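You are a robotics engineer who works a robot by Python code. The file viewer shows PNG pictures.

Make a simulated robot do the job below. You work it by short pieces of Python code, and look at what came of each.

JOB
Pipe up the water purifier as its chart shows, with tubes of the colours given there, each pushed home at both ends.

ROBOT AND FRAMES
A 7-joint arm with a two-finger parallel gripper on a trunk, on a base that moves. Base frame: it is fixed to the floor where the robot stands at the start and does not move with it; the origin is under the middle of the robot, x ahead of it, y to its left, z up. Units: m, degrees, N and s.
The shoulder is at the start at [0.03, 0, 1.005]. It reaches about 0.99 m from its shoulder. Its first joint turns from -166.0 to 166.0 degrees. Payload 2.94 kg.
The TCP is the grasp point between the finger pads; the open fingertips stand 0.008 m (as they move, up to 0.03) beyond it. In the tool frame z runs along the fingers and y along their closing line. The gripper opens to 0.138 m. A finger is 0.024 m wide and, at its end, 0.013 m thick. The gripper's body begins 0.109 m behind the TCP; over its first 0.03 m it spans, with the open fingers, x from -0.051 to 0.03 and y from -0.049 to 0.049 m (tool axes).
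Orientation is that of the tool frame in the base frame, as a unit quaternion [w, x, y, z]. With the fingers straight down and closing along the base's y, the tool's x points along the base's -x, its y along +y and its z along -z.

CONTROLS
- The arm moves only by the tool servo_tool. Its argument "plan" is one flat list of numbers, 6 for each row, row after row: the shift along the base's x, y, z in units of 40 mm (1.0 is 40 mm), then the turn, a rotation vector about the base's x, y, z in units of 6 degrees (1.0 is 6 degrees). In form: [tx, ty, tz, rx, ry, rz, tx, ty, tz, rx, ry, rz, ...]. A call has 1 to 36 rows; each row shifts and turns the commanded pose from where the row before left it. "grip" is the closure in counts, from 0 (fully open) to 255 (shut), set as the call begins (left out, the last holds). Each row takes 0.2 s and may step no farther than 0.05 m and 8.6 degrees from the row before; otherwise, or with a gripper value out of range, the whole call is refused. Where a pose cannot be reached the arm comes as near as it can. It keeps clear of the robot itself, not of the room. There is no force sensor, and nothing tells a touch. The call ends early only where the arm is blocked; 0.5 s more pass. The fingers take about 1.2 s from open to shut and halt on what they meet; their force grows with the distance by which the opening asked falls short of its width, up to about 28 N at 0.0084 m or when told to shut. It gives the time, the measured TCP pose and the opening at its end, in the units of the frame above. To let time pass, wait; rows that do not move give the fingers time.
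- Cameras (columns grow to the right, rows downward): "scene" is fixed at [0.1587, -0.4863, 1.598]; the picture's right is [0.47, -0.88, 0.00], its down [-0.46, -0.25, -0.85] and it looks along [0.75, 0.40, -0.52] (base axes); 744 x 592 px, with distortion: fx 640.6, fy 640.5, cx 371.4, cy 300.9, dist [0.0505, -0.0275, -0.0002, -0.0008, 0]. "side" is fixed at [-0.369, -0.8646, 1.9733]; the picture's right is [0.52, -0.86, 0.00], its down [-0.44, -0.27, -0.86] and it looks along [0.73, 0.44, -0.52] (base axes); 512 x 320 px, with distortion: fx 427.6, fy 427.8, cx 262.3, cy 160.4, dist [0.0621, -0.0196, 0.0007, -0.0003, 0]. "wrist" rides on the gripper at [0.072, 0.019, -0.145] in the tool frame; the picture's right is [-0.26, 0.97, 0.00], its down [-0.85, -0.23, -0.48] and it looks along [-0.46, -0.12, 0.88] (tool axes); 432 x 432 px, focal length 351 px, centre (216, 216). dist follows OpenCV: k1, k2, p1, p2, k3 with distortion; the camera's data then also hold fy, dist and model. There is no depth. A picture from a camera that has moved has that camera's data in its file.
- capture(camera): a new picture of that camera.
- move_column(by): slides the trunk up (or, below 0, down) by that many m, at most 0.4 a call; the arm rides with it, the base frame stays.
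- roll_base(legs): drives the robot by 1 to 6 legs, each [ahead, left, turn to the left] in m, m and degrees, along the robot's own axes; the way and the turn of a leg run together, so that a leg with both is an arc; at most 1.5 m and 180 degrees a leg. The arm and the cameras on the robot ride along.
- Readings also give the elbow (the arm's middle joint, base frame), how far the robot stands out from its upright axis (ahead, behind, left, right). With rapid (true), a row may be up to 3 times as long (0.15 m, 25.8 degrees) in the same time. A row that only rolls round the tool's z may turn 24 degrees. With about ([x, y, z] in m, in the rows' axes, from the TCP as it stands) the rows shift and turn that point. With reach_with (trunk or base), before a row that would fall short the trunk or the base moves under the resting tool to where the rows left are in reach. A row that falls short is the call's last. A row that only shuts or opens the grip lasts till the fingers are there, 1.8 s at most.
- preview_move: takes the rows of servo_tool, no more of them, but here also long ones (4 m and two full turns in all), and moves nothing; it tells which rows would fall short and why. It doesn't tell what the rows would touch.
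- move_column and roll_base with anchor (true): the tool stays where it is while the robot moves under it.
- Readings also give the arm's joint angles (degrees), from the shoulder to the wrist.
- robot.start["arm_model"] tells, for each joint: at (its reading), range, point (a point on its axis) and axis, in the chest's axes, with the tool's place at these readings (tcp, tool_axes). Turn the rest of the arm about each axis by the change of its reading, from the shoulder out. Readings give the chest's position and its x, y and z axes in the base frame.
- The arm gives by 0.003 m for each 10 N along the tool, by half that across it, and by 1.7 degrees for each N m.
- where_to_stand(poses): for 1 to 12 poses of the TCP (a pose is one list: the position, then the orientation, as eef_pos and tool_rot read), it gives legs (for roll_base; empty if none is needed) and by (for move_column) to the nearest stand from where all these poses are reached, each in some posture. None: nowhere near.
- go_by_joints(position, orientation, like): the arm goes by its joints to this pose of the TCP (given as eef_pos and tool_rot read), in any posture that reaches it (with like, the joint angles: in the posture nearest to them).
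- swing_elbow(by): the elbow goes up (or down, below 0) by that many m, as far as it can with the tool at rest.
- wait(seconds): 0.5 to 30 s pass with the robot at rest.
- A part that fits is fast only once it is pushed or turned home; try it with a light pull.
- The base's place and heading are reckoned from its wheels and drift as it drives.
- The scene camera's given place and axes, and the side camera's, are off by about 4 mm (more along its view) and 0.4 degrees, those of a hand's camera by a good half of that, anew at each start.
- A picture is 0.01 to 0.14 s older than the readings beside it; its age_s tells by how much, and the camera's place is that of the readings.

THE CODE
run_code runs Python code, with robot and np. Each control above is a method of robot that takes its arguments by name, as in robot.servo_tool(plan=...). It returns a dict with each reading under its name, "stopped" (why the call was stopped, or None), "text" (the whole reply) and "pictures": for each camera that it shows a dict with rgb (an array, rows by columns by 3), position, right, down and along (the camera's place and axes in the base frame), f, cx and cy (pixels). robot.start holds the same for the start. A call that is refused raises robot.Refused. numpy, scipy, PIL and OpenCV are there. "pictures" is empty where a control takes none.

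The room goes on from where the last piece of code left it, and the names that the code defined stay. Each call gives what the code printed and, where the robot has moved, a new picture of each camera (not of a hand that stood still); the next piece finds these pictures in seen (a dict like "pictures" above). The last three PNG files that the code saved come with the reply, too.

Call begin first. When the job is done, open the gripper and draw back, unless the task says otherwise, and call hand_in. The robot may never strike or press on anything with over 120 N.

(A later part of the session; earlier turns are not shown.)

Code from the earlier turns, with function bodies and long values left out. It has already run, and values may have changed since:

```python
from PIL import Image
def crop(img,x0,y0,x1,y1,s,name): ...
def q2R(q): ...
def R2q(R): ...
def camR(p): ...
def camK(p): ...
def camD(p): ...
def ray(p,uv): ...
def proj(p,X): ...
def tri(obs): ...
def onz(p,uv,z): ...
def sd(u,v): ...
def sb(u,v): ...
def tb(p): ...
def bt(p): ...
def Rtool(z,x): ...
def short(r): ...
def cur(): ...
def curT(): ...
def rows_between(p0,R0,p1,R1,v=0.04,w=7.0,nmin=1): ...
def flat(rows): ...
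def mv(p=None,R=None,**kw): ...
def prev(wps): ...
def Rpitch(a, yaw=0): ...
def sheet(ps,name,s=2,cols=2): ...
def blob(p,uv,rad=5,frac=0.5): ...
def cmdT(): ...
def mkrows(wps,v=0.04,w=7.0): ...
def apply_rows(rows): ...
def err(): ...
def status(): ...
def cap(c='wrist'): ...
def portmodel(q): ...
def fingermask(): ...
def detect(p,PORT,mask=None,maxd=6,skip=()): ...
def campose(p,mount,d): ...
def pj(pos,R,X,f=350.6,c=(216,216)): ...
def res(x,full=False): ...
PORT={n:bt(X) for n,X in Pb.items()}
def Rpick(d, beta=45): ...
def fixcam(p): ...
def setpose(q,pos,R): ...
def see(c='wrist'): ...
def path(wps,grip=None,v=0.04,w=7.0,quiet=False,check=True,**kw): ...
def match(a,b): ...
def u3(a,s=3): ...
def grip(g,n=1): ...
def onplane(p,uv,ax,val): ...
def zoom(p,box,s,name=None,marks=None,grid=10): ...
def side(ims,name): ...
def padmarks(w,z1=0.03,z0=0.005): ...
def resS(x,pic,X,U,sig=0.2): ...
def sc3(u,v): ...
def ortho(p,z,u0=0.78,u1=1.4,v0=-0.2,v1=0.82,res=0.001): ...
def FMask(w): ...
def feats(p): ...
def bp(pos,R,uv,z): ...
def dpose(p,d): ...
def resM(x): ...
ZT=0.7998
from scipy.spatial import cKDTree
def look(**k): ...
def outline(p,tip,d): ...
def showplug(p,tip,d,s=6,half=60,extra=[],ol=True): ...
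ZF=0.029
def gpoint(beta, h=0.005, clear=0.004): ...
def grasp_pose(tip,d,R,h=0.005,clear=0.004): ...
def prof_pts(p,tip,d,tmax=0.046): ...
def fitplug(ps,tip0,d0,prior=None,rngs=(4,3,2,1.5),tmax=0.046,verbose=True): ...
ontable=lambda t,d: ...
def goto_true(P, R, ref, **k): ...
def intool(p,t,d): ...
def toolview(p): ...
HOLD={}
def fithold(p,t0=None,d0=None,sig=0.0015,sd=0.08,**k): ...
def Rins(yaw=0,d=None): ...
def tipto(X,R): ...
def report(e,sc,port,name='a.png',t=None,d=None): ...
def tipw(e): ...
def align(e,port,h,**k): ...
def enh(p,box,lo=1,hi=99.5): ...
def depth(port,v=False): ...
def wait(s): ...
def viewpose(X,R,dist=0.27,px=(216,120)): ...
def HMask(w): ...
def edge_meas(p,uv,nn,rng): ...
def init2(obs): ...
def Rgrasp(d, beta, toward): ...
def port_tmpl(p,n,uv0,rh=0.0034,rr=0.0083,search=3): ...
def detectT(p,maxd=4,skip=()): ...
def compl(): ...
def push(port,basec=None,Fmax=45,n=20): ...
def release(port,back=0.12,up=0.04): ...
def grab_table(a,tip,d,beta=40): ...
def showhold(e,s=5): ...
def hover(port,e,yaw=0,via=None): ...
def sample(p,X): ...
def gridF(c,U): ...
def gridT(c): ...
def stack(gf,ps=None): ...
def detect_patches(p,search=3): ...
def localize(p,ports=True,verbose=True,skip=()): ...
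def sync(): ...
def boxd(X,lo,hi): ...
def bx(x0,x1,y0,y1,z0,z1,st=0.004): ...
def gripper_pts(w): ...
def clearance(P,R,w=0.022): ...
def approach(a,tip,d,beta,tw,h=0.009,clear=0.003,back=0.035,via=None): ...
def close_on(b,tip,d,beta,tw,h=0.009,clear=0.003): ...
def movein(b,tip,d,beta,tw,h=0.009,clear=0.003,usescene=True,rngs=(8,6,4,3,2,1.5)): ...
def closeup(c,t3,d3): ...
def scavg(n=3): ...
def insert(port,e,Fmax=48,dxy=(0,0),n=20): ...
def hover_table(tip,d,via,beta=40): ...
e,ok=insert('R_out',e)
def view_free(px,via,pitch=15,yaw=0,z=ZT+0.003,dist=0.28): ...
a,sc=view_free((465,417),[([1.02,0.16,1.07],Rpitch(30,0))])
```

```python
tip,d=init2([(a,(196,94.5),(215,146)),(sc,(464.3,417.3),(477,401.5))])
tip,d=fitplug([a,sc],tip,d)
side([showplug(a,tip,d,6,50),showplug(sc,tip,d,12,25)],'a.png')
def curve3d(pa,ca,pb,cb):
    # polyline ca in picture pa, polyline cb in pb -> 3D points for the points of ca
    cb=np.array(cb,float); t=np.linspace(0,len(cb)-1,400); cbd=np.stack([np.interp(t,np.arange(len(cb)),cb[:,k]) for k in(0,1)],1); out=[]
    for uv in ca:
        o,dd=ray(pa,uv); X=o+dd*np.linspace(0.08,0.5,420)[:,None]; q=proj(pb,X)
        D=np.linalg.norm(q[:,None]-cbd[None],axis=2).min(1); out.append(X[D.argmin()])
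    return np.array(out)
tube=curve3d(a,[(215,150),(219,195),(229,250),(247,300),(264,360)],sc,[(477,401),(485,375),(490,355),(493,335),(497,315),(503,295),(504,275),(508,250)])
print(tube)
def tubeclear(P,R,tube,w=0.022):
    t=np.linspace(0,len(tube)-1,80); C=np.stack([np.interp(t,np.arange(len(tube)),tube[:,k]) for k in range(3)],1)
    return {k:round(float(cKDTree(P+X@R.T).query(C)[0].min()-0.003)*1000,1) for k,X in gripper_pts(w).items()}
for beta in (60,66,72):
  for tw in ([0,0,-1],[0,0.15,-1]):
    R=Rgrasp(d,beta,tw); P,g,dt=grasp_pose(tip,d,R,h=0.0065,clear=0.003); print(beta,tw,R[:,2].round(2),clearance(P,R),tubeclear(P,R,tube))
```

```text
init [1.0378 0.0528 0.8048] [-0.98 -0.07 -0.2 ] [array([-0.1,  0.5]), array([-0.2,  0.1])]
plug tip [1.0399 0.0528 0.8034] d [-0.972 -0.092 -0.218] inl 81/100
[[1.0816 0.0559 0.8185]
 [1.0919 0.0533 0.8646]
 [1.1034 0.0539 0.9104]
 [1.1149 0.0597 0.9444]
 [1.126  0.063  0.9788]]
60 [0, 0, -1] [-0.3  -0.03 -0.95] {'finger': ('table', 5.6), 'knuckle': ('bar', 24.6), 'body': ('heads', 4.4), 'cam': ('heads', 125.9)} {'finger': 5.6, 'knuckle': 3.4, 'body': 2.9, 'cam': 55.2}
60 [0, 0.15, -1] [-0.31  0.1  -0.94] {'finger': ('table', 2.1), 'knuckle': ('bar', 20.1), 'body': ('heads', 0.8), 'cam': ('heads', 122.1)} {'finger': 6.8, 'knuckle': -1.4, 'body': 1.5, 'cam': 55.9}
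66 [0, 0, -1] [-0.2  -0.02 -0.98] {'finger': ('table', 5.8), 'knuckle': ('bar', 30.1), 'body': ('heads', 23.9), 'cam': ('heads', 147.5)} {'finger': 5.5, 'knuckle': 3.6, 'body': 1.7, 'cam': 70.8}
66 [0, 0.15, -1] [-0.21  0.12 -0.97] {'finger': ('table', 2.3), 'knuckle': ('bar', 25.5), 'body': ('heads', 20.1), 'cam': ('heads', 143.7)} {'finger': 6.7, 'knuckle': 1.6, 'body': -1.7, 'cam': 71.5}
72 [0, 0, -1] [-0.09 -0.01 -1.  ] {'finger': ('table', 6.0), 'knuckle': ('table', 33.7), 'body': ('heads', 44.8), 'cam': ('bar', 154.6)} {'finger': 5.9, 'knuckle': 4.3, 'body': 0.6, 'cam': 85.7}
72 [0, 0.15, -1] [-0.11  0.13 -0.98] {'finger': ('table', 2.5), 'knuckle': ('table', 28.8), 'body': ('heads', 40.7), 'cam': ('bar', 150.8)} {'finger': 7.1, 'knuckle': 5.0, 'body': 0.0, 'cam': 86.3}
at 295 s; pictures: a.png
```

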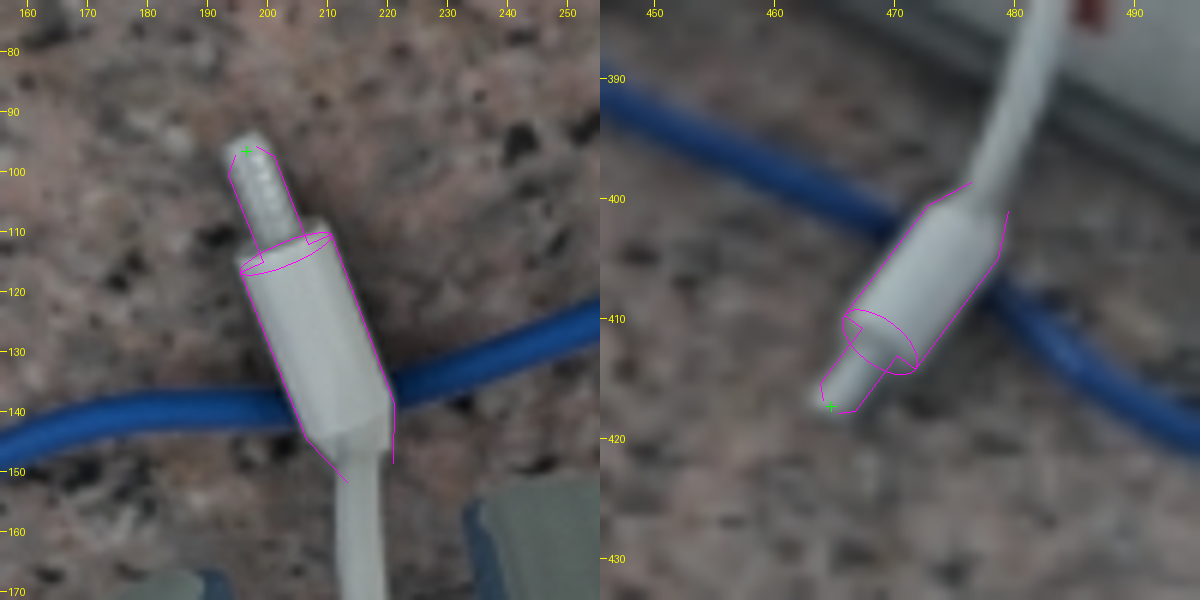

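```python
_fit1=fitplug
def plugscore(ps,t,d):
    s=0
    for p in ps:
        P,Q=prof_pts(p,t,d); a_=proj(p,P); nn=proj(p,Q)-a_; nn/=np.linalg.norm(nn,axis=1)[:,None]
        e,w=edge_meas(p,a_,nn,1.5); r=np.abs(((e-a_)*nn).sum(1)); wt=np.ones(len(r)); wt[-10:]=2
        s+=(w*wt*np.exp(-(r/0.5)**2)).sum()
    return s
def fitplug(ps,tip0,d0,prior=None,multi=True,verbose=True,**k):
    d0=np.array(d0,float); best=None
    for s in ((0,0.002,-0.002,0.0045,-0.0045) if multi else (0,)):
        t,d=_fit1(ps,np.array(tip0)+s*d0,d0,prior,verbose=False,**k); sc_=plugscore(ps,t,d)-(0.5*np.sum(np.square(prior(t,d))) if prior else 0)
        if best is None or sc_>best[0]+0.3: best=(sc_,t,d)
    if verbose: print('plug tip',best[1],'d',best[2].round(3),'score %.0f/%d'%(best[0],60*len(ps)))
    return best[1],best[2]
tip,d=fitplug([a,sc],tip,d)
gp=dict(beta=70,tw=[0,0,-1],h=0.0065)
b,tip2,d2=approach(a,tip,d,back=0.025,**gp)
```

```text
plug tip [1.0384 0.0526 0.8036] d [-0.975 -0.093 -0.202] score 84/120
{'finger': ('table', 5.5), 'knuckle': ('table', 32.9), 'body': ('heads', 35.6), 'cam': ('bar', 152.0)}
t 296.8 cmd [1.0754 0.056  0.8593] z [-0.14 -0.01 -0.99] err [-1.7 -0.3  1.9] [ 0.2  0.1 -0.2] w 0.0212 J [  0  60  -6  72   5  57 -12] trunk 1.184 
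loc: granite 472 459 marks 1 maxres 0.0 corr [0.2 0.5 0.3] [-0.03  0.    0.03] tool-cmd [-1.4 -0.2  2. ] [ 0.06 -0.12 -0.19]
plug tip [1.0369 0.0525 0.8031] d [-0.973 -0.088 -0.213] score 91/120
in tool (array([0.0288, 0.0002, 0.0629]), array([0.9375, 0.0023, 0.3481])) moved mm [-1.6 -0.1 -0.5]
at 297 s; pictures: scene, wrist, side, a.png
```

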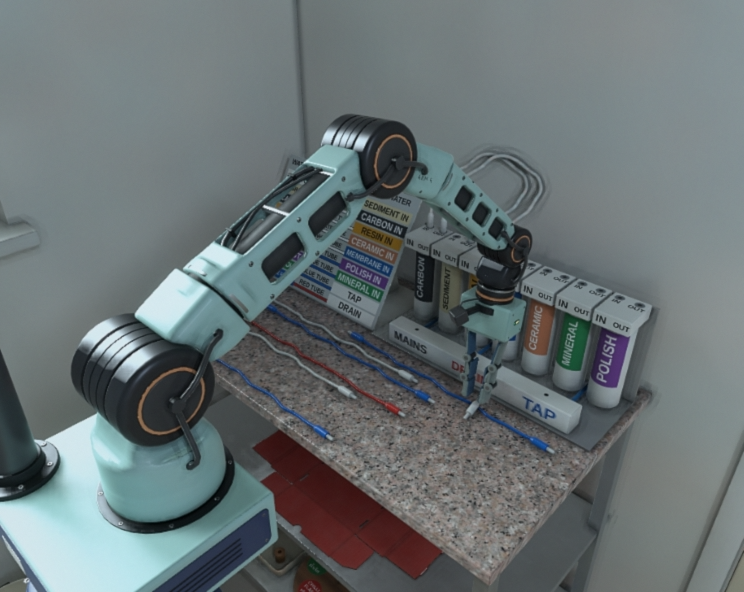

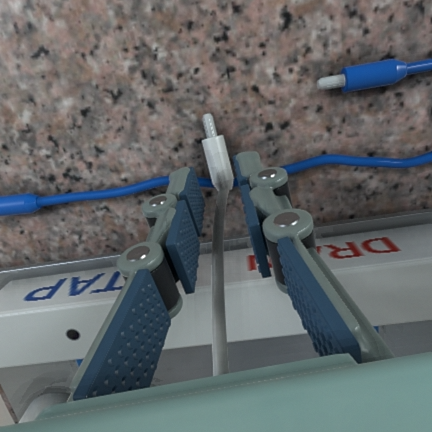

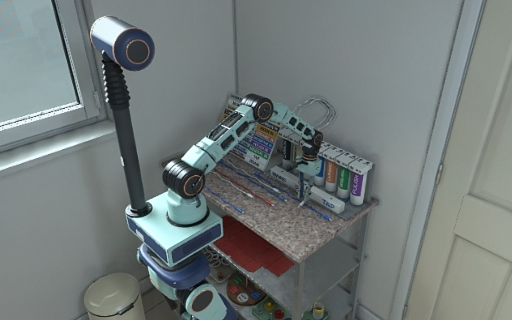

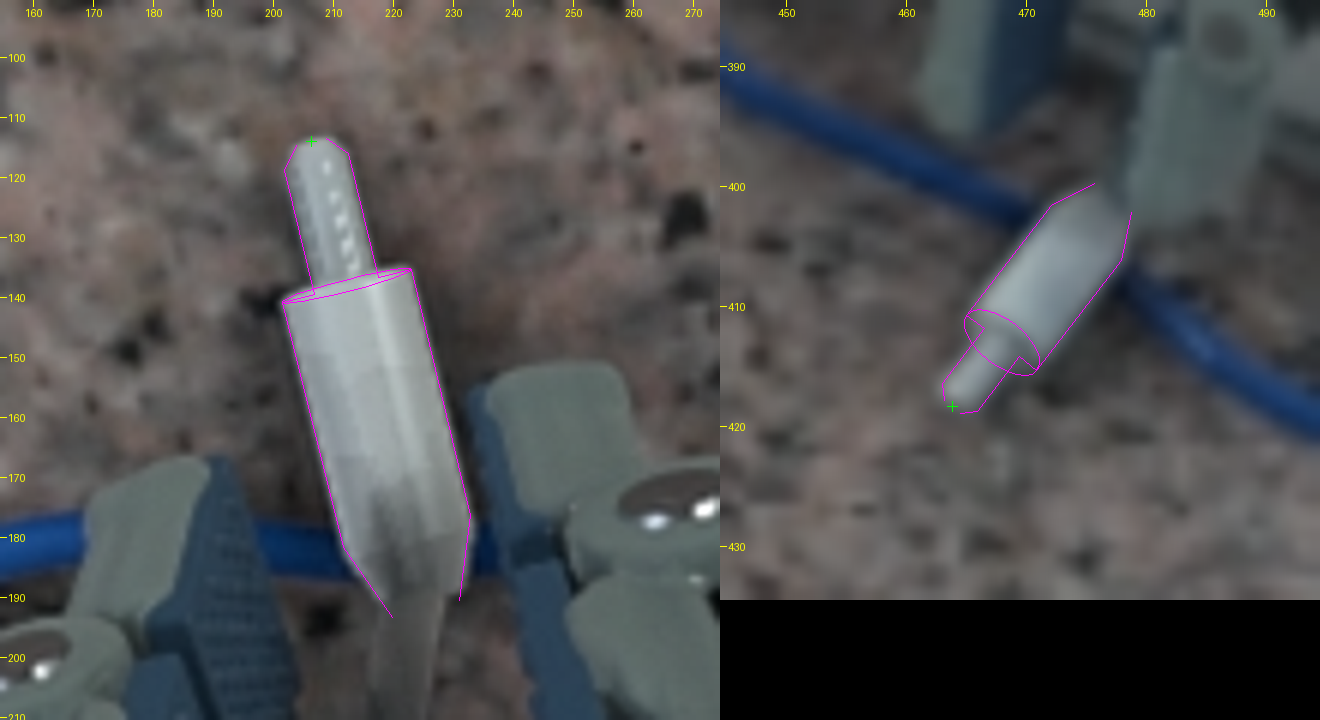

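```python
gp['h']=0.006
c,t3,d3=movein(b,tip2,d2,**gp)
```

```text
{'finger': ('table', 5.9), 'knuckle': ('table', 33.4), 'body': ('heads', 39.6), 'cam': ('bar', 154.1)}
t 298.0 cmd [1.0702 0.0562 0.8341] z [-0.14 -0.01 -0.99] err [-1.3  0.5  3.1] [ 0.1 -0.  -0.2] w 0.0212 J [  0  62  -6  73   5  53 -12] trunk 1.184 
loc: granite 409 400 marks 1 maxres 0.0 corr [ 0.7 -1.1  0.3] [-0.06  0.07  0.01] tool-cmd [-0.8  0.2  2.7] [ 0.01  0.11 -0.05]
plug tip [1.0337 0.0526 0.805 ] d [-0.993 -0.068 -0.096] score 79/120
in tool [ 0.0311 -0.0004  0.0365] [0.972 0.024 0.233] planned [0.0274 0.     0.037 ] [0.94  0.    0.342] moved mm [-3.2  0.1  1.8]
at 298 s; pictures: scene, wrist, side, a.png
```

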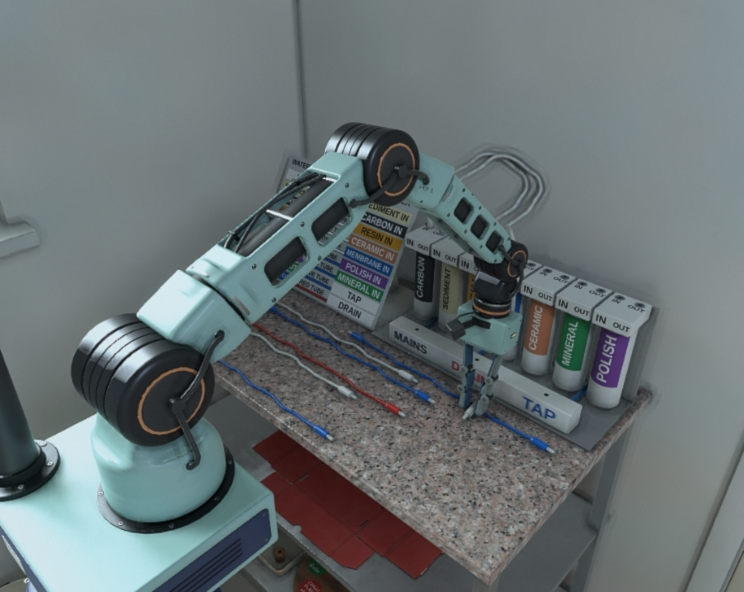

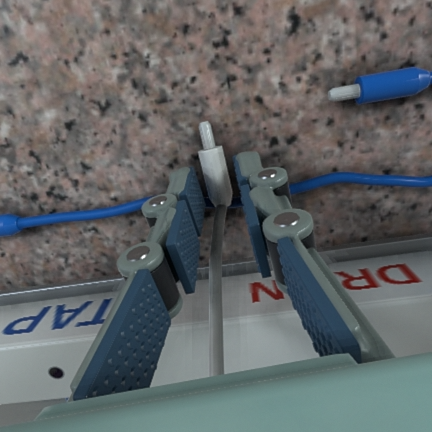

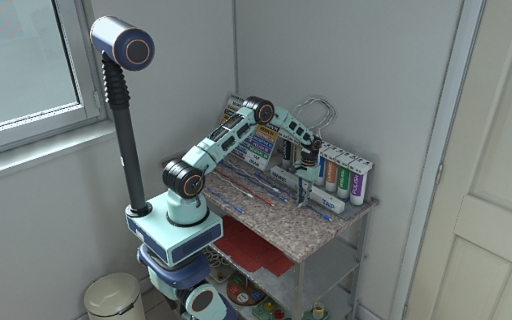

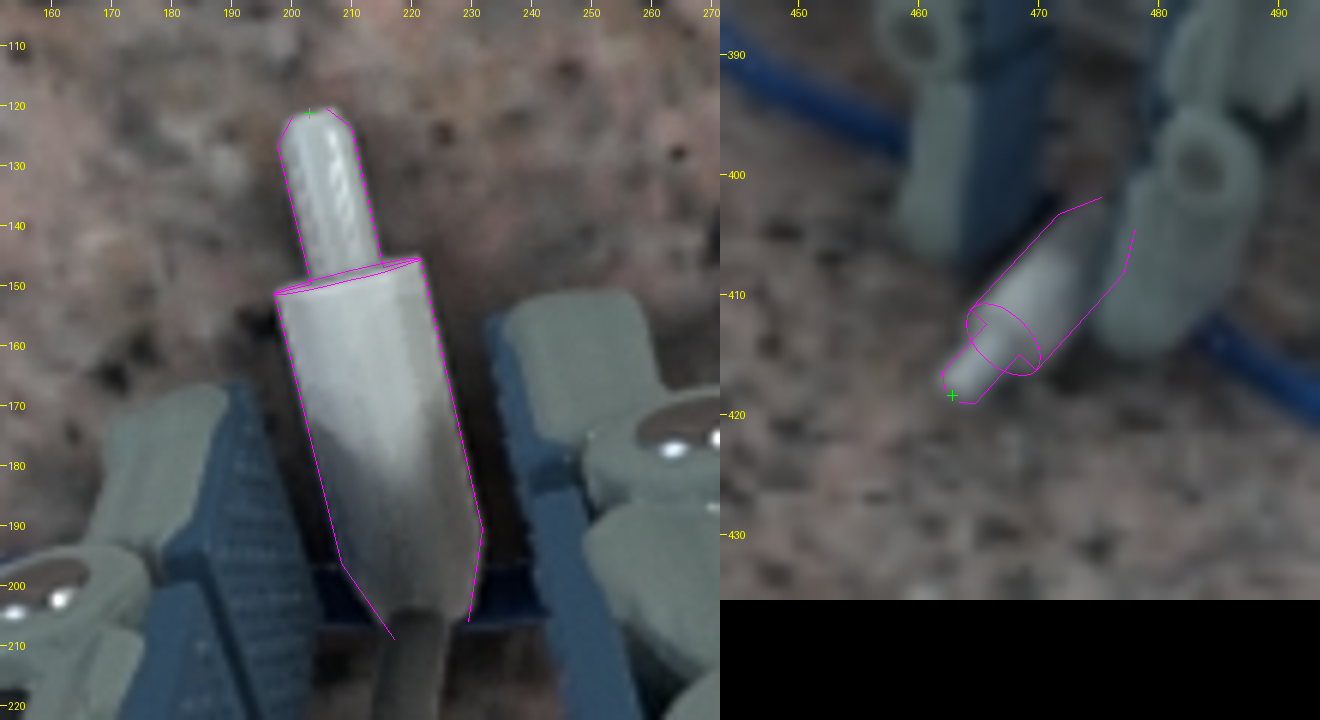

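```python
print('blue tube',onz(c,(236,201),ZT+0.003))
gp=dict(beta=73,tw=[0,0,-1],h=0.007,clear=0.0025)
c,t3,d3=movein(c,t3,d3,**gp)
```

```text
blue tube [1.0799 0.063  0.8028]
{'finger': ('table', 2.0), 'knuckle': ('table', 29.1), 'body': ('heads', 29.8), 'cam': ('bar', 148.4)}
t 298.9 cmd [1.0685 0.0554 0.8299] z [-0.2  -0.01 -0.98] err [0.6 0.5 5.4] [-0.2 -0.6 -0.1] w 0.0212 J [  0  64  -6  69   5  58 -10] trunk 1.184 
loc: granite 391 382 marks 0 maxres 0 corr [ 1.1 -0.2  0.4] [ 0.03  0.01 -0.06] tool-cmd [ 1.4 -0.3  6.2] [-0.18 -0.58 -0.1 ]
plug tip [1.0324 0.0527 0.805 ] d [-0.994 -0.064 -0.092] score 87/120
in tool [0.0311 0.0002 0.0376] [0.961 0.003 0.277] planned [0.028  0.     0.0339] [0.956 0.    0.292] moved mm [-1.2  0.   0. ]
at 299 s; pictures: scene, wrist, side, a.png
```

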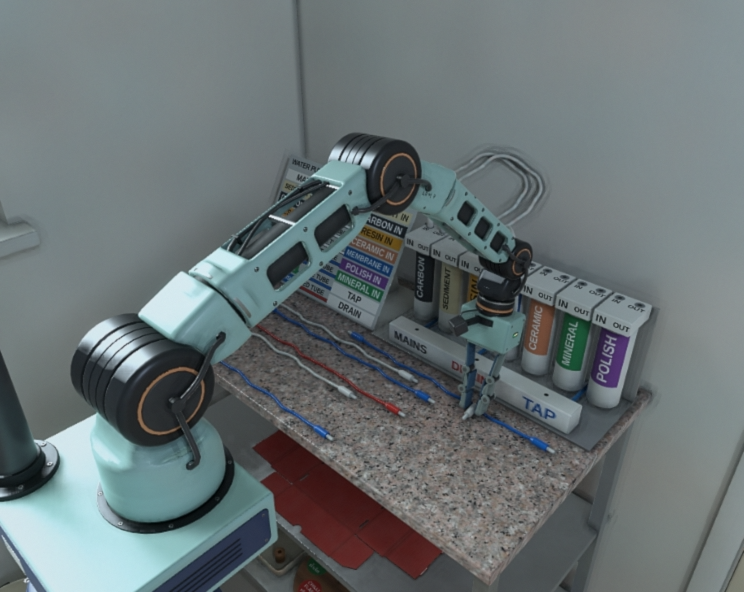

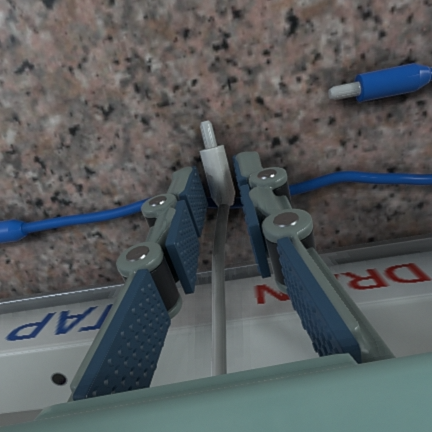

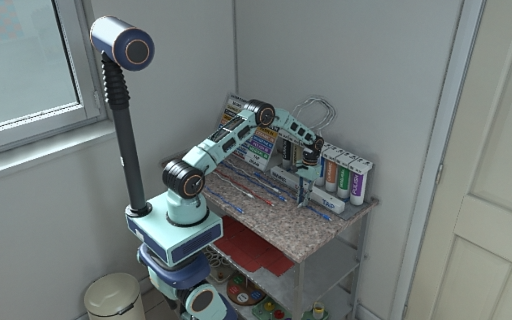

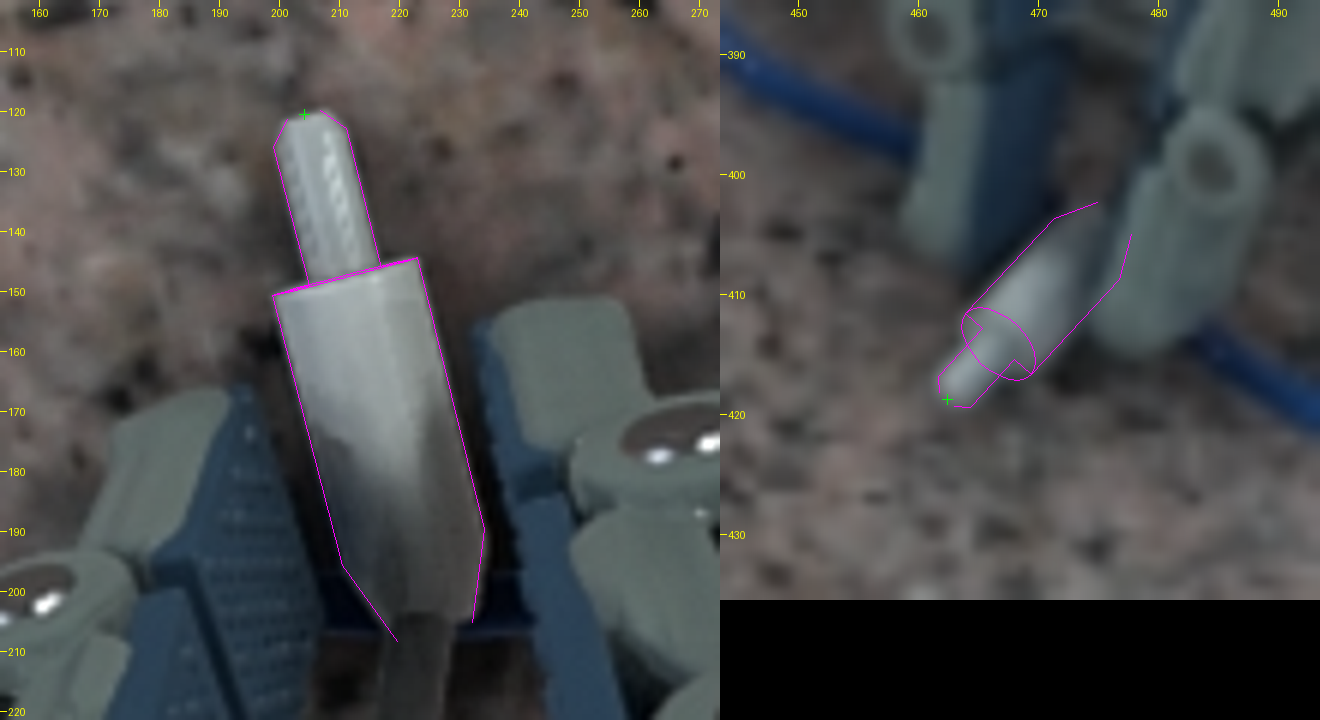

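```python
p_,R_=cmdT(); mv(p_+[0,0,0.009],None,v=0.003); c=look(); sc=see('scene'); t3,d3=fitplug([c,sc],t3,d3)
gp=dict(beta=73,tw=[0,0,-1],h=0.007,clear=0.0005)
R=Rgrasp(d3,73,[0,0,-1]); P,g,dt=grasp_pose(t3,d3,R,h=0.007,clear=0.0005)
goto_true(P+[0,0,0.007],R,c,v=0.004); c=look(); sc=see('scene'); t3,d3=fitplug([c,sc],t3,d3)
c,t3,d3=movein(c,t3,d3,**gp)
```

```text
t 299.9 cmd [1.0685 0.0554 0.8389] z [-0.2  -0.01 -0.98] err [-2.9 -0.3  1. ] [-0.  -0.1 -0.1] w 0.0212 J [  0  63  -6  69   5  59 -10] trunk 1.184 
loc: granite 394 386 marks 0 maxres 0 corr [1.3 0.2 0.5] [ 0.03  0.05 -0.  ] tool-cmd [-1.3  0.4  1.3] [-0.04 -0.08 -0.13]
plug tip [1.0304 0.0528 0.805 ] d [-0.995 -0.045 -0.086] score 91/120
t 300.5 cmd [1.0641 0.0539 0.8378] z [-0.21 -0.01 -0.98] err [-2.2  1.7  0.7] [-0.  -0.2  0.1] w 0.0212 J [  0  63  -6  69   5  60 -10] trunk 1.184 
loc: granite 421 414 marks 0 maxres 0 corr [ 0.7 -0.7  0.6] [ 0.01  0.07 -0.03] tool-cmd [-1.2  0.4  1.8] [-0.03 -0.12  0.14]
plug tip [1.0304 0.0527 0.805 ] d [-0.995 -0.048 -0.09 ] score 80/120
{'finger': ('table', 1.6), 'knuckle': ('table', 28.6), 'body': ('heads', 34.3), 'cam': ('bar', 150.5)}
t 301.0 cmd [1.0639 0.0545 0.8305] z [-0.21 -0.01 -0.98] err [-2.5 -0.5  4.4] [-0.2 -0.2  0.2] w 0.0212 J [  0  64  -7  69   5  59 -10] trunk 1.184 
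loc: granite 413 399 marks 0 maxres 0 corr [ 2.   0.5 -0.1] [ 0.06  0.06 -0.04] tool-cmd [-0.9 -0.3  5.3] [-0.18 -0.11  0.21]
plug tip [1.0303 0.0529 0.8054] d [-0.997 -0.043 -0.069] score 82/120
in tool [0.0258 0.0003 0.0365] [0.962 0.006 0.273] planned [0.0261 0.     0.0333] [0.956 0.    0.292] moved mm [-0.1  0.1  0.4]
at 301 s; pictures: scene, wrist, side, a.png
```

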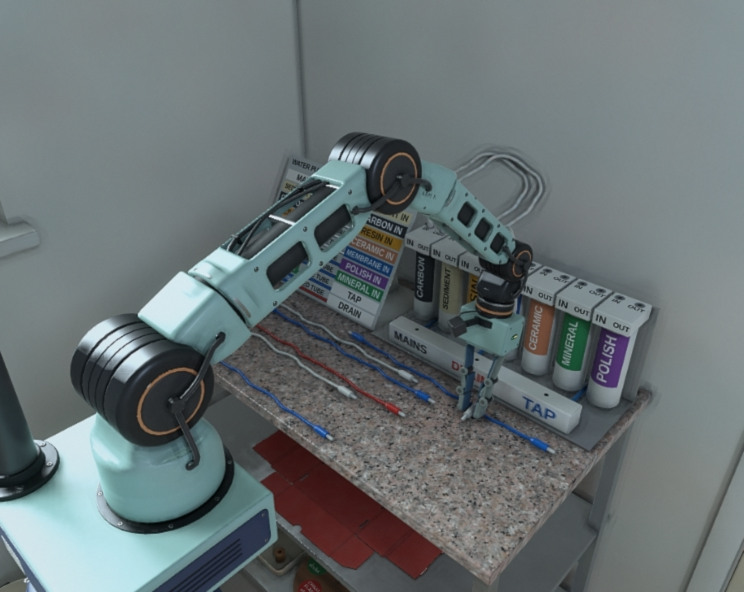

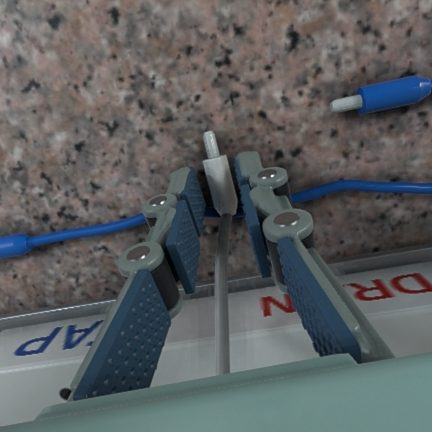

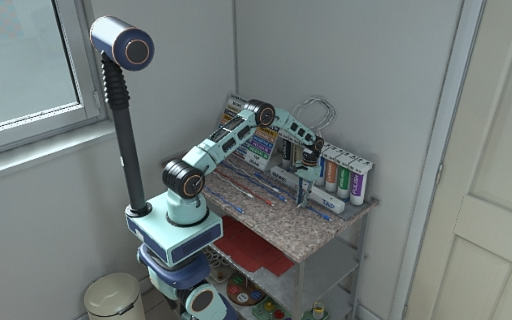

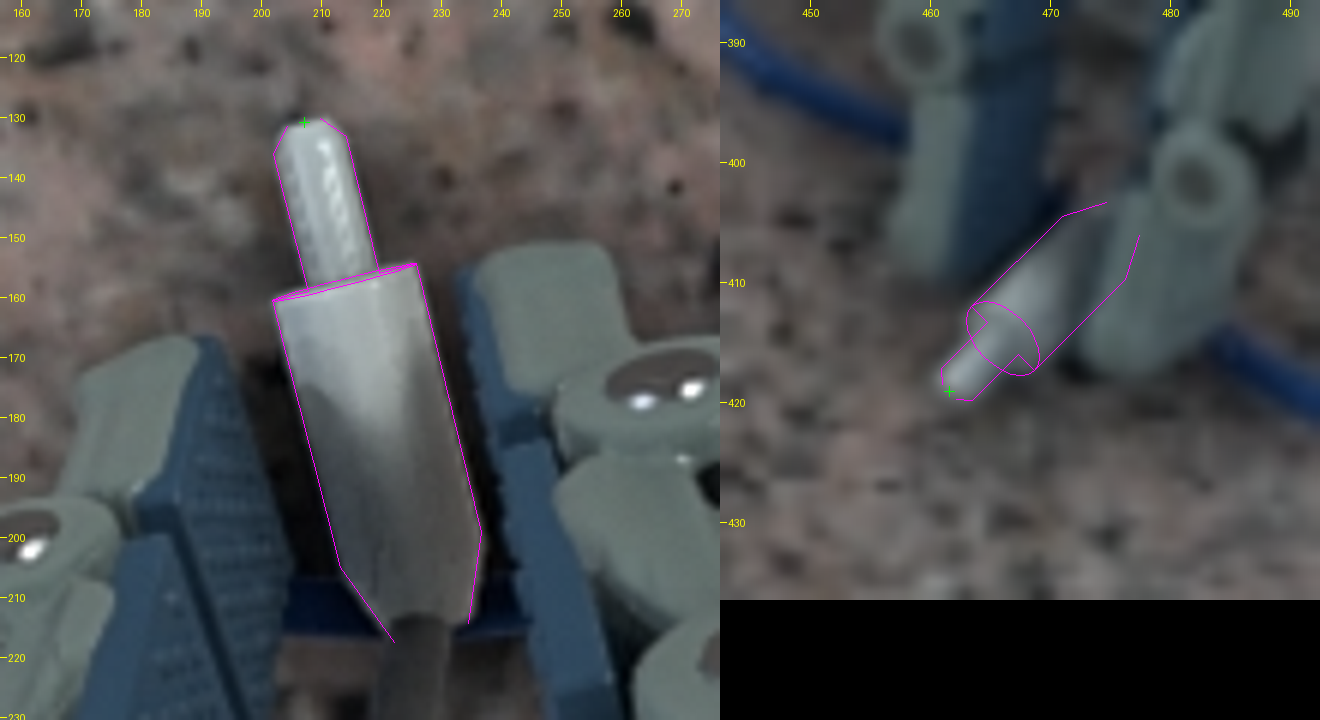

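```python
for uv in [(110,227),(140,219),(205,211),(240,211),(300,196),(340,186)]: X=onz(c,uv,ZT+0.003); print(uv,X,intool(c,X,d3)[0])
for s in(-1,1):
    print([ (c['TP']+c['TR']@[x,s*y,ZF]).round(4) for x in(-0.012,0.012) for y in (0.0106,0.0236)])
p_,R_=cmdT(); mv(p_+[0,0,0.004],None,v=0.003); c=look(); sc=scavg(); sd_=see('side')
side([zoom(sc,(430,220,560,440),4,grid=20),zoom(sd_,(280,120,340,220),8,grid=20)],'a.png')
```

```text
(110, 227) [ 1.0723 -0.0149  0.8028] [-0.0126 -0.0694  0.0313]
(140, 219) [1.0709 0.0039 0.8028] [-0.0121 -0.0506  0.0313]
(205, 211) [1.0734 0.0419 0.8028] [-0.0164 -0.0127  0.0303]
(240, 211) [1.0772 0.0614 0.8028] [-0.021   0.0066  0.0293]
(300, 196) [1.075  0.0955 0.8028] [-0.0205  0.0407  0.0293]
(340, 186) [1.0736 0.1173 0.8028] [-0.0202  0.0626  0.0293]
[array([1.0693, 0.0438, 0.805 ]), array([1.0699, 0.0308, 0.805 ]), array([1.0458, 0.0427, 0.8099]), array([1.0465, 0.0297, 0.8099])]
[array([1.0682, 0.065 , 0.8049]), array([1.0676, 0.078 , 0.8049]), array([1.0448, 0.0639, 0.8098]), array([1.0441, 0.0768, 0.8098])]
t 301.7 cmd [1.0639 0.0545 0.8345] z [-0.21 -0.01 -0.98] err [-2.2  0.5  0.4] [-0.1 -0.1  0.2] w 0.0212 J [  0  64  -6  69   5  59 -10] trunk 1.183 
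loc: granite 409 402 marks 0 maxres 0 corr [1.2 0.1 1.1] [0.07 0.09 0.01] tool-cmd [-1.5  0.7  1.5] [-0.13 -0.    0.25]
at 302 s; pictures: scene, wrist, side, a.png
```

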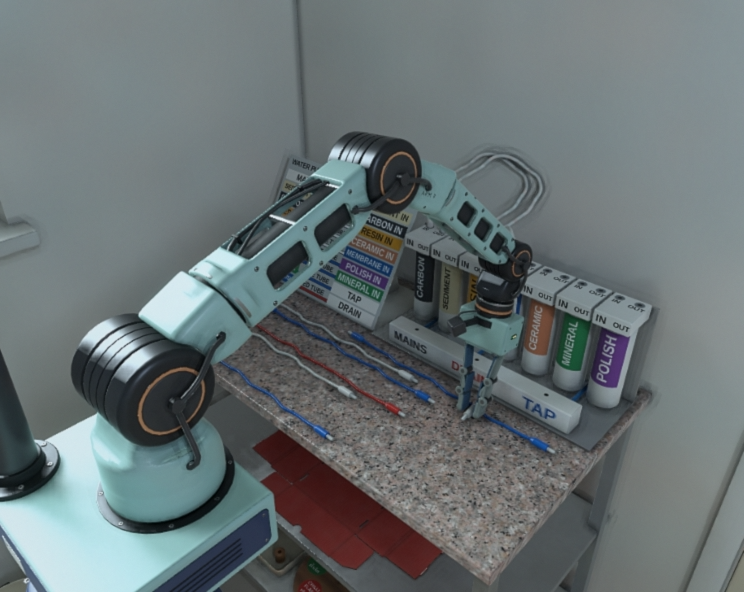

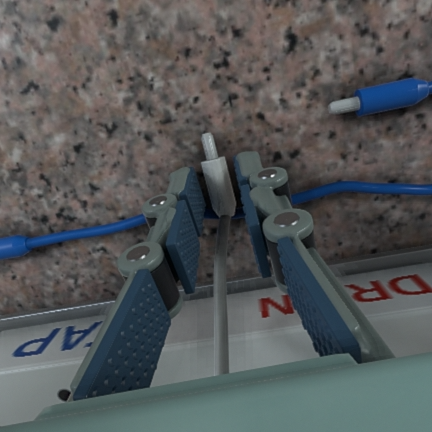

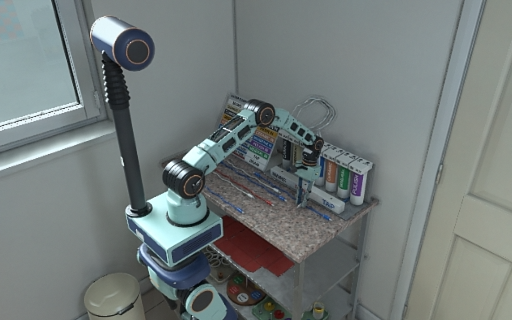

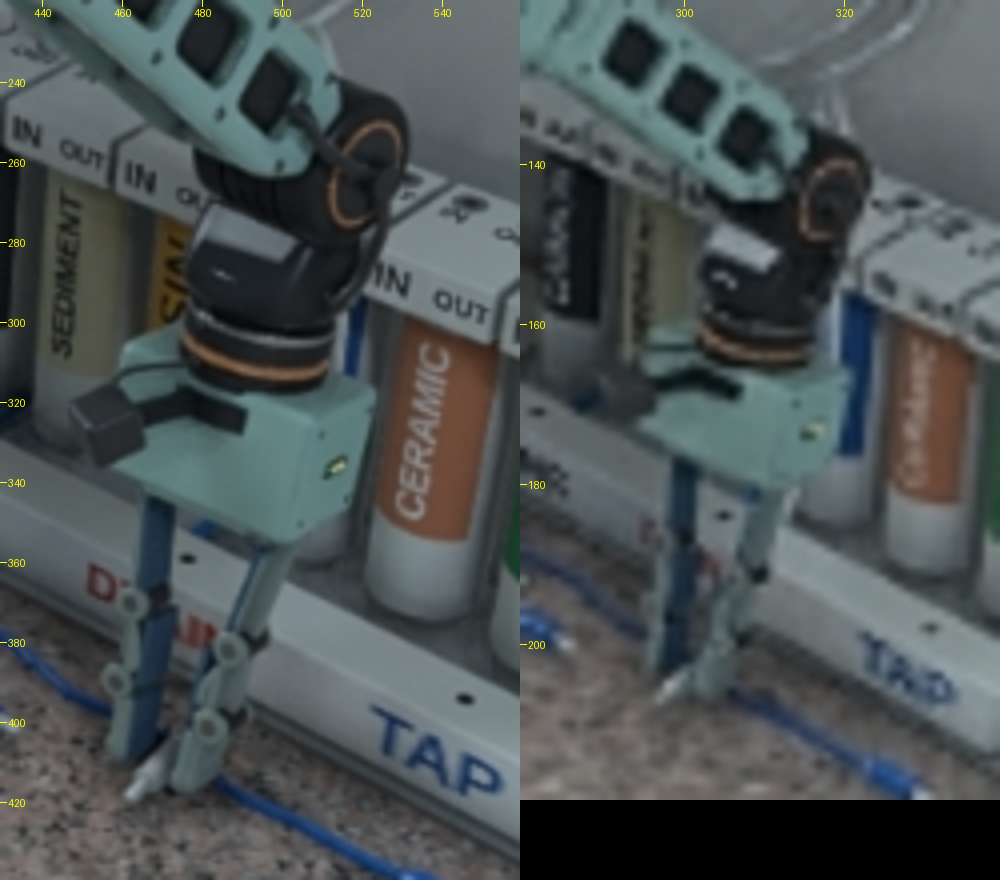

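```python
p_,R_=cmdT(); cz=(c['TP']+c['TR']@[-0.012,0,ZF])[2]; dz=ZT+0.001-cz
path([(p_+[-0.0055,0,0.001],None,0.003),(p_+[-0.0055,0,dz],None,0.003)]); c=look(); print('corner',(c['TP']+c['TR']@[-0.012,0,ZF])-[0,0,ZT])
path([(p_+[0.002,0,dz],None,0.003)]); c=look(); sc=see('scene'); print('corner',(c['TP']+c['TR']@[-0.012,0,ZF])-[0,0,ZT])
t3,d3=fitplug([c,sc],t3,d3); print(intool(c,t3,d3)); side([showplug(c,t3,d3,6),showplug(sc,t3,d3,12,25)],'a.png')
```

```text
t 302.9 cmd [1.0584 0.0545 0.8302] z [-0.21 -0.01 -0.98] err [-2.1  0.4  1.4] [-0.1 -0.1  0.2] w 0.0212 J [  0  63  -6  71   5  58 -10] trunk 1.183 
loc: granite 396 386 marks 0 maxres 0 corr [ 0.9 -0.4  0.6] [ 0.04  0.07 -0.01] tool-cmd [-1.2 -0.2  1.8] [-0.02  0.04  0.25]
corner [1.0629 0.0546 0.0013]
t 303.7 cmd [1.0659 0.0545 0.8302] z [-0.21 -0.01 -0.98] err [-2.6 -0.1  1.6] [-0.   0.1  0.2] w 0.0212 J [  0  64  -6  68   5  59 -10] trunk 1.183 
loc: granite 390 379 marks 0 maxres 0 corr [0.9 0.2 0.4] [0.03 0.05 0.  ] tool-cmd [-1.4 -0.2  1.8] [-0.02  0.08  0.25]
corner [1.0701 0.0546 0.0013]
plug tip [1.034  0.0531 0.8051] d [-0.996 -0.039 -0.083] score 80/120
(array([0.0242, 0.0003, 0.0326]), array([0.9574, 0.011 , 0.2886]))
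at 304 s; pictures: scene, wrist, side, a.png
```

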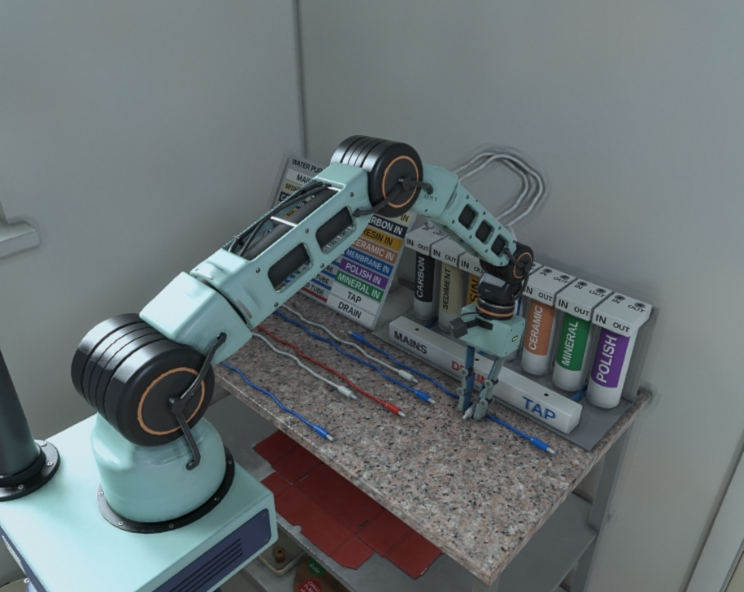

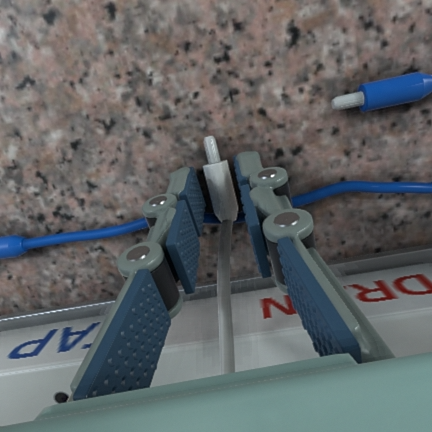

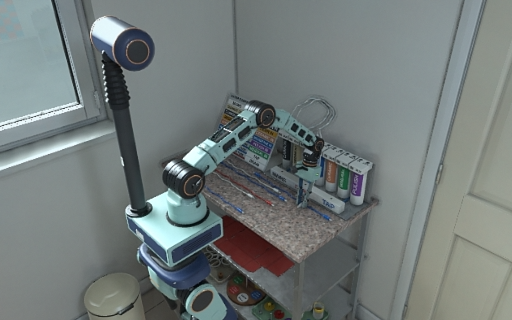

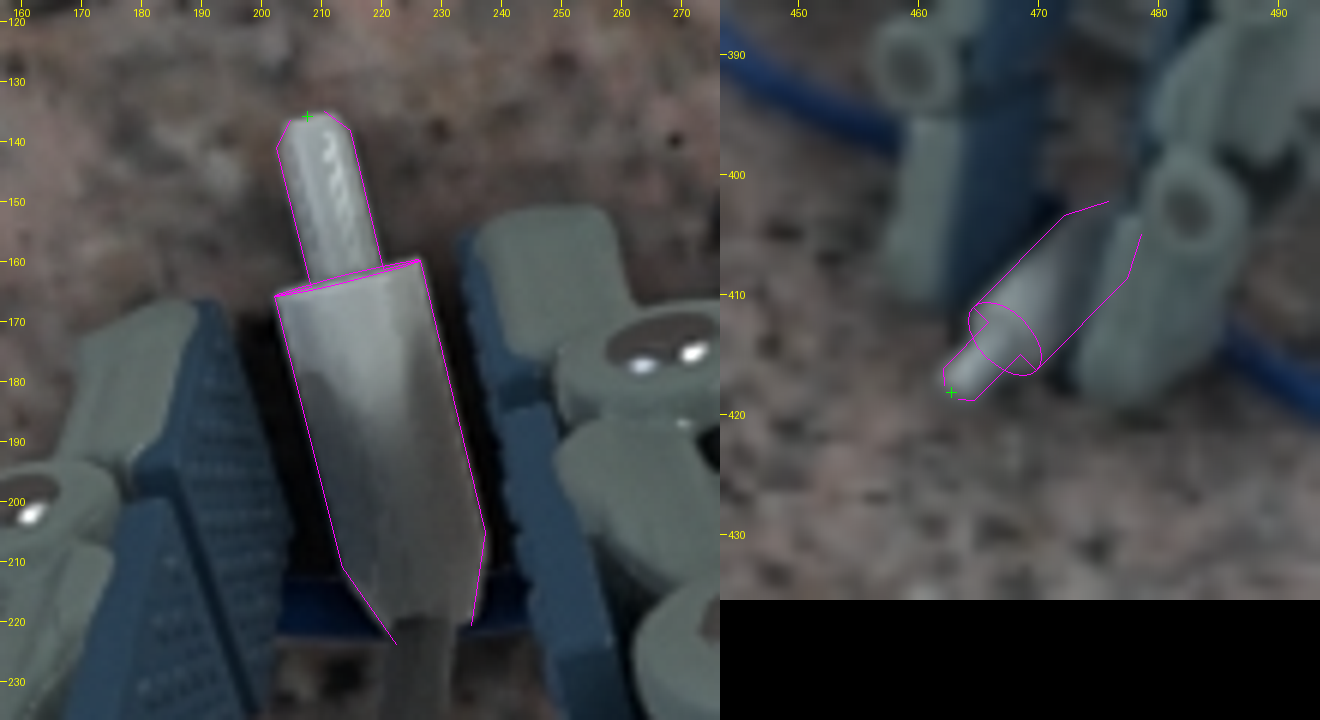

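```python
c2=closeup(c,t3,d3)
sync(); p_,R_=cmdT()
path([(p_+[-0.006,0,0.02],None,0.007)]); e1=look(); print(fithold(e1))
R=Rins(0)
path([(p_+[-0.02,0,0.06],None,0.02),(tipto([1.08,0.04,0.98],R),R,0.02),(tipto([1.14,0.04,1.045],R),R,0.02)],w=5)
e=look(); sc=see('scene'); print(fithold(e))
side([showhold(e1),showhold(e),zoom(sc,(400,130,640,400),2,grid=20)],'a.png')
```

```text
grip 255 w 0.0124 
plug tip [1.034  0.0524 0.805 ] d [-0.995 -0.051 -0.085] score 29/60
[ 0.0245 -0.0007  0.0328] [ 0.9571 -0.0073  0.2896]
t 305.5 cmd [1.0576 0.0546 0.8518] z [-0.21 -0.01 -0.98] err [-0.3  0.3 -0. ] [0. 0. 0.] w 0.0124 J [  0  61  -6  71   5  60 -10] trunk 1.183 
loc: granite 522 511 marks 0 maxres 0 corr [ 0.3 -0.3  0.3] [ 0.01  0.04 -0.01] tool-cmd [ 0.3 -0.2  0.3] [ 0.03  0.   -0.09]
plug tip [ 0.0239 -0.0009  0.0352] d [ 0.934 -0.015  0.356] score 30/60
(array([ 0.0239, -0.0009,  0.0352]), array([ 0.9343, -0.0147,  0.3561]))
t 311.1 cmd [1.1157 0.0404 1.078 ] z [ 0.96  0.   -0.29] err [ 1.9  1.3 -1.4] [ 0.1 -0.3  0.2] w 0.0124 J [ 35  35  29 130  -7 -52 -14] trunk 1.183 
loc: granite 0 0 marks 9 maxres 4.7 corr [-0.4  0.5  0.4] [-0.01  0.02 -0.03] tool-cmd [ 1.   1.2 -0.8] [ 0.05 -0.25  0.12]
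plug tip [ 0.024  -0.0008  0.0346] d [ 0.934 -0.015  0.357] score 24/60
(array([ 0.024 , -0.0008,  0.0346]), array([ 0.9341, -0.0153,  0.3566]))
at 311 s; pictures: scene, wrist, side, b.png, a.png
```

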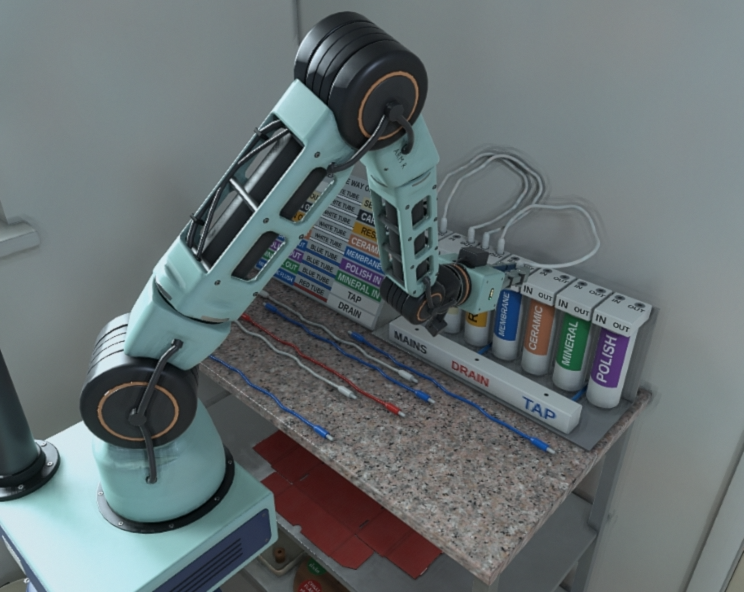

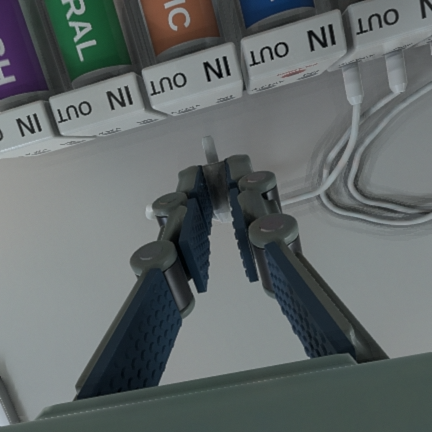

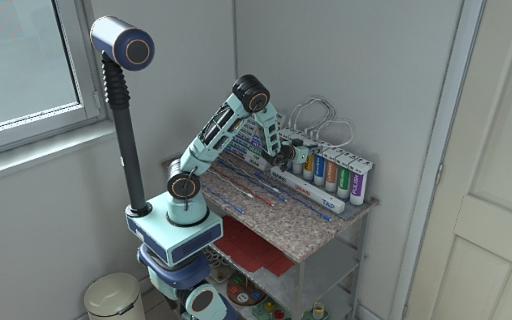

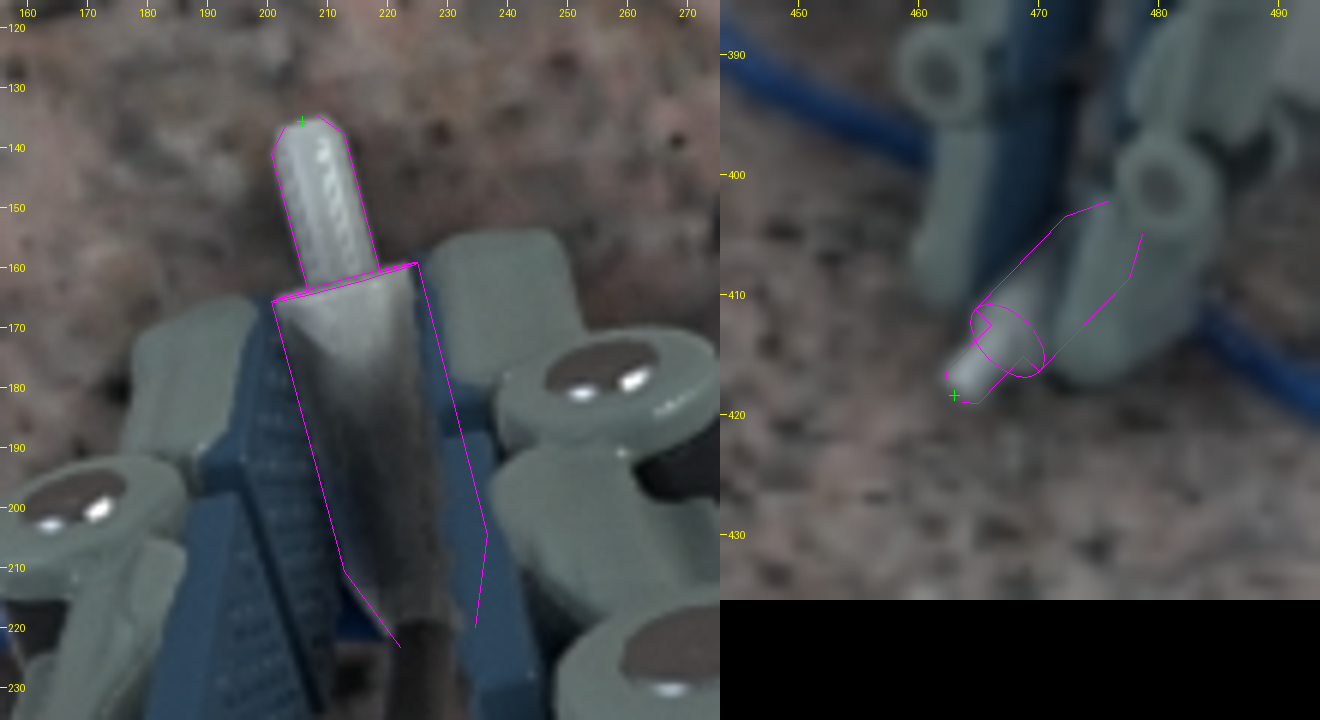

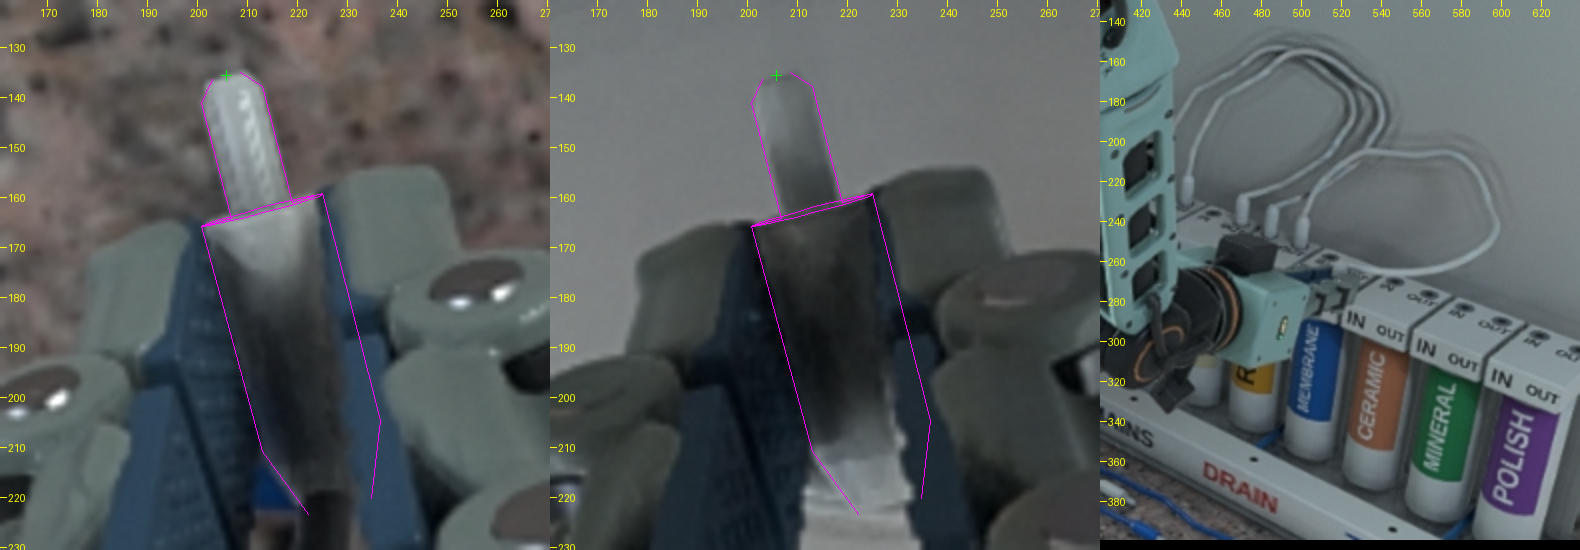

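```python
_dT=detectT
def detectT(p,maxd=4,skip=()):
    sk=set(skip)|{n for n,X in PORT.items() if (p['position'][2]-X[2])/np.linalg.norm(p['position']-X)<0.17}
    return _dT(p,maxd,sk)
HOLD['t']=np.array([0.0244,-0.0007,0.0332]); HOLD['d']=np.array([0.953,0,0.303])
e=localize(e)
e,sc=hover('Ce_in',e,via=[-0.05,0,0.025]); Image.open('a.png').save('b.png')
e,ok=insert('Ce_in',e,Fmax=26)
```

```text
loc: granite 0 0 marks 7 maxres 0.0 corr [-0.  0.  0.] [ 0.   -0.   -0.01] tool-cmd [ 1.   1.2 -0.8] [ 0.05 -0.25  0.12]
t 314.0 cmd [1.2444 0.053  1.061 ] z [ 0.95  0.   -0.3 ] err [ 0.4  1.6 -1.5] [ 0.2 -0.1  0. ] w 0.0124 J [ 26  47  27 105  -1 -39 -19] trunk 1.183 
loc: granite 0 0 marks 2 maxres 0.0 corr [-0.1 -0.   0.4] [ 0.01 -0.02 -0.01] tool-cmd [ 0.7  1.2 -0.7] [ 0.15 -0.13  0.08]
tip-port mm [-0.3  0.1 12.1] d [ 0.002  0.003 -1.   ]
hover [-0.2  0.3  2.9] marks {'fO3': 0.0, 'fI4': 0.2, 'fO4': 0.1}
 2.5(0.6,-0.1) F6; 4.3(0.6,-0.1) F12; 7.0(0.6,-0.2) F11; 7.8(0.6,-0.0) F22; 8.1(0.6,-0.1) F24; 8.2(0.6,-0.1) F26; 8.2(0.6,-0.1) F26;stall
at 321 s; pictures: scene, wrist, side, b.png, a.png
```

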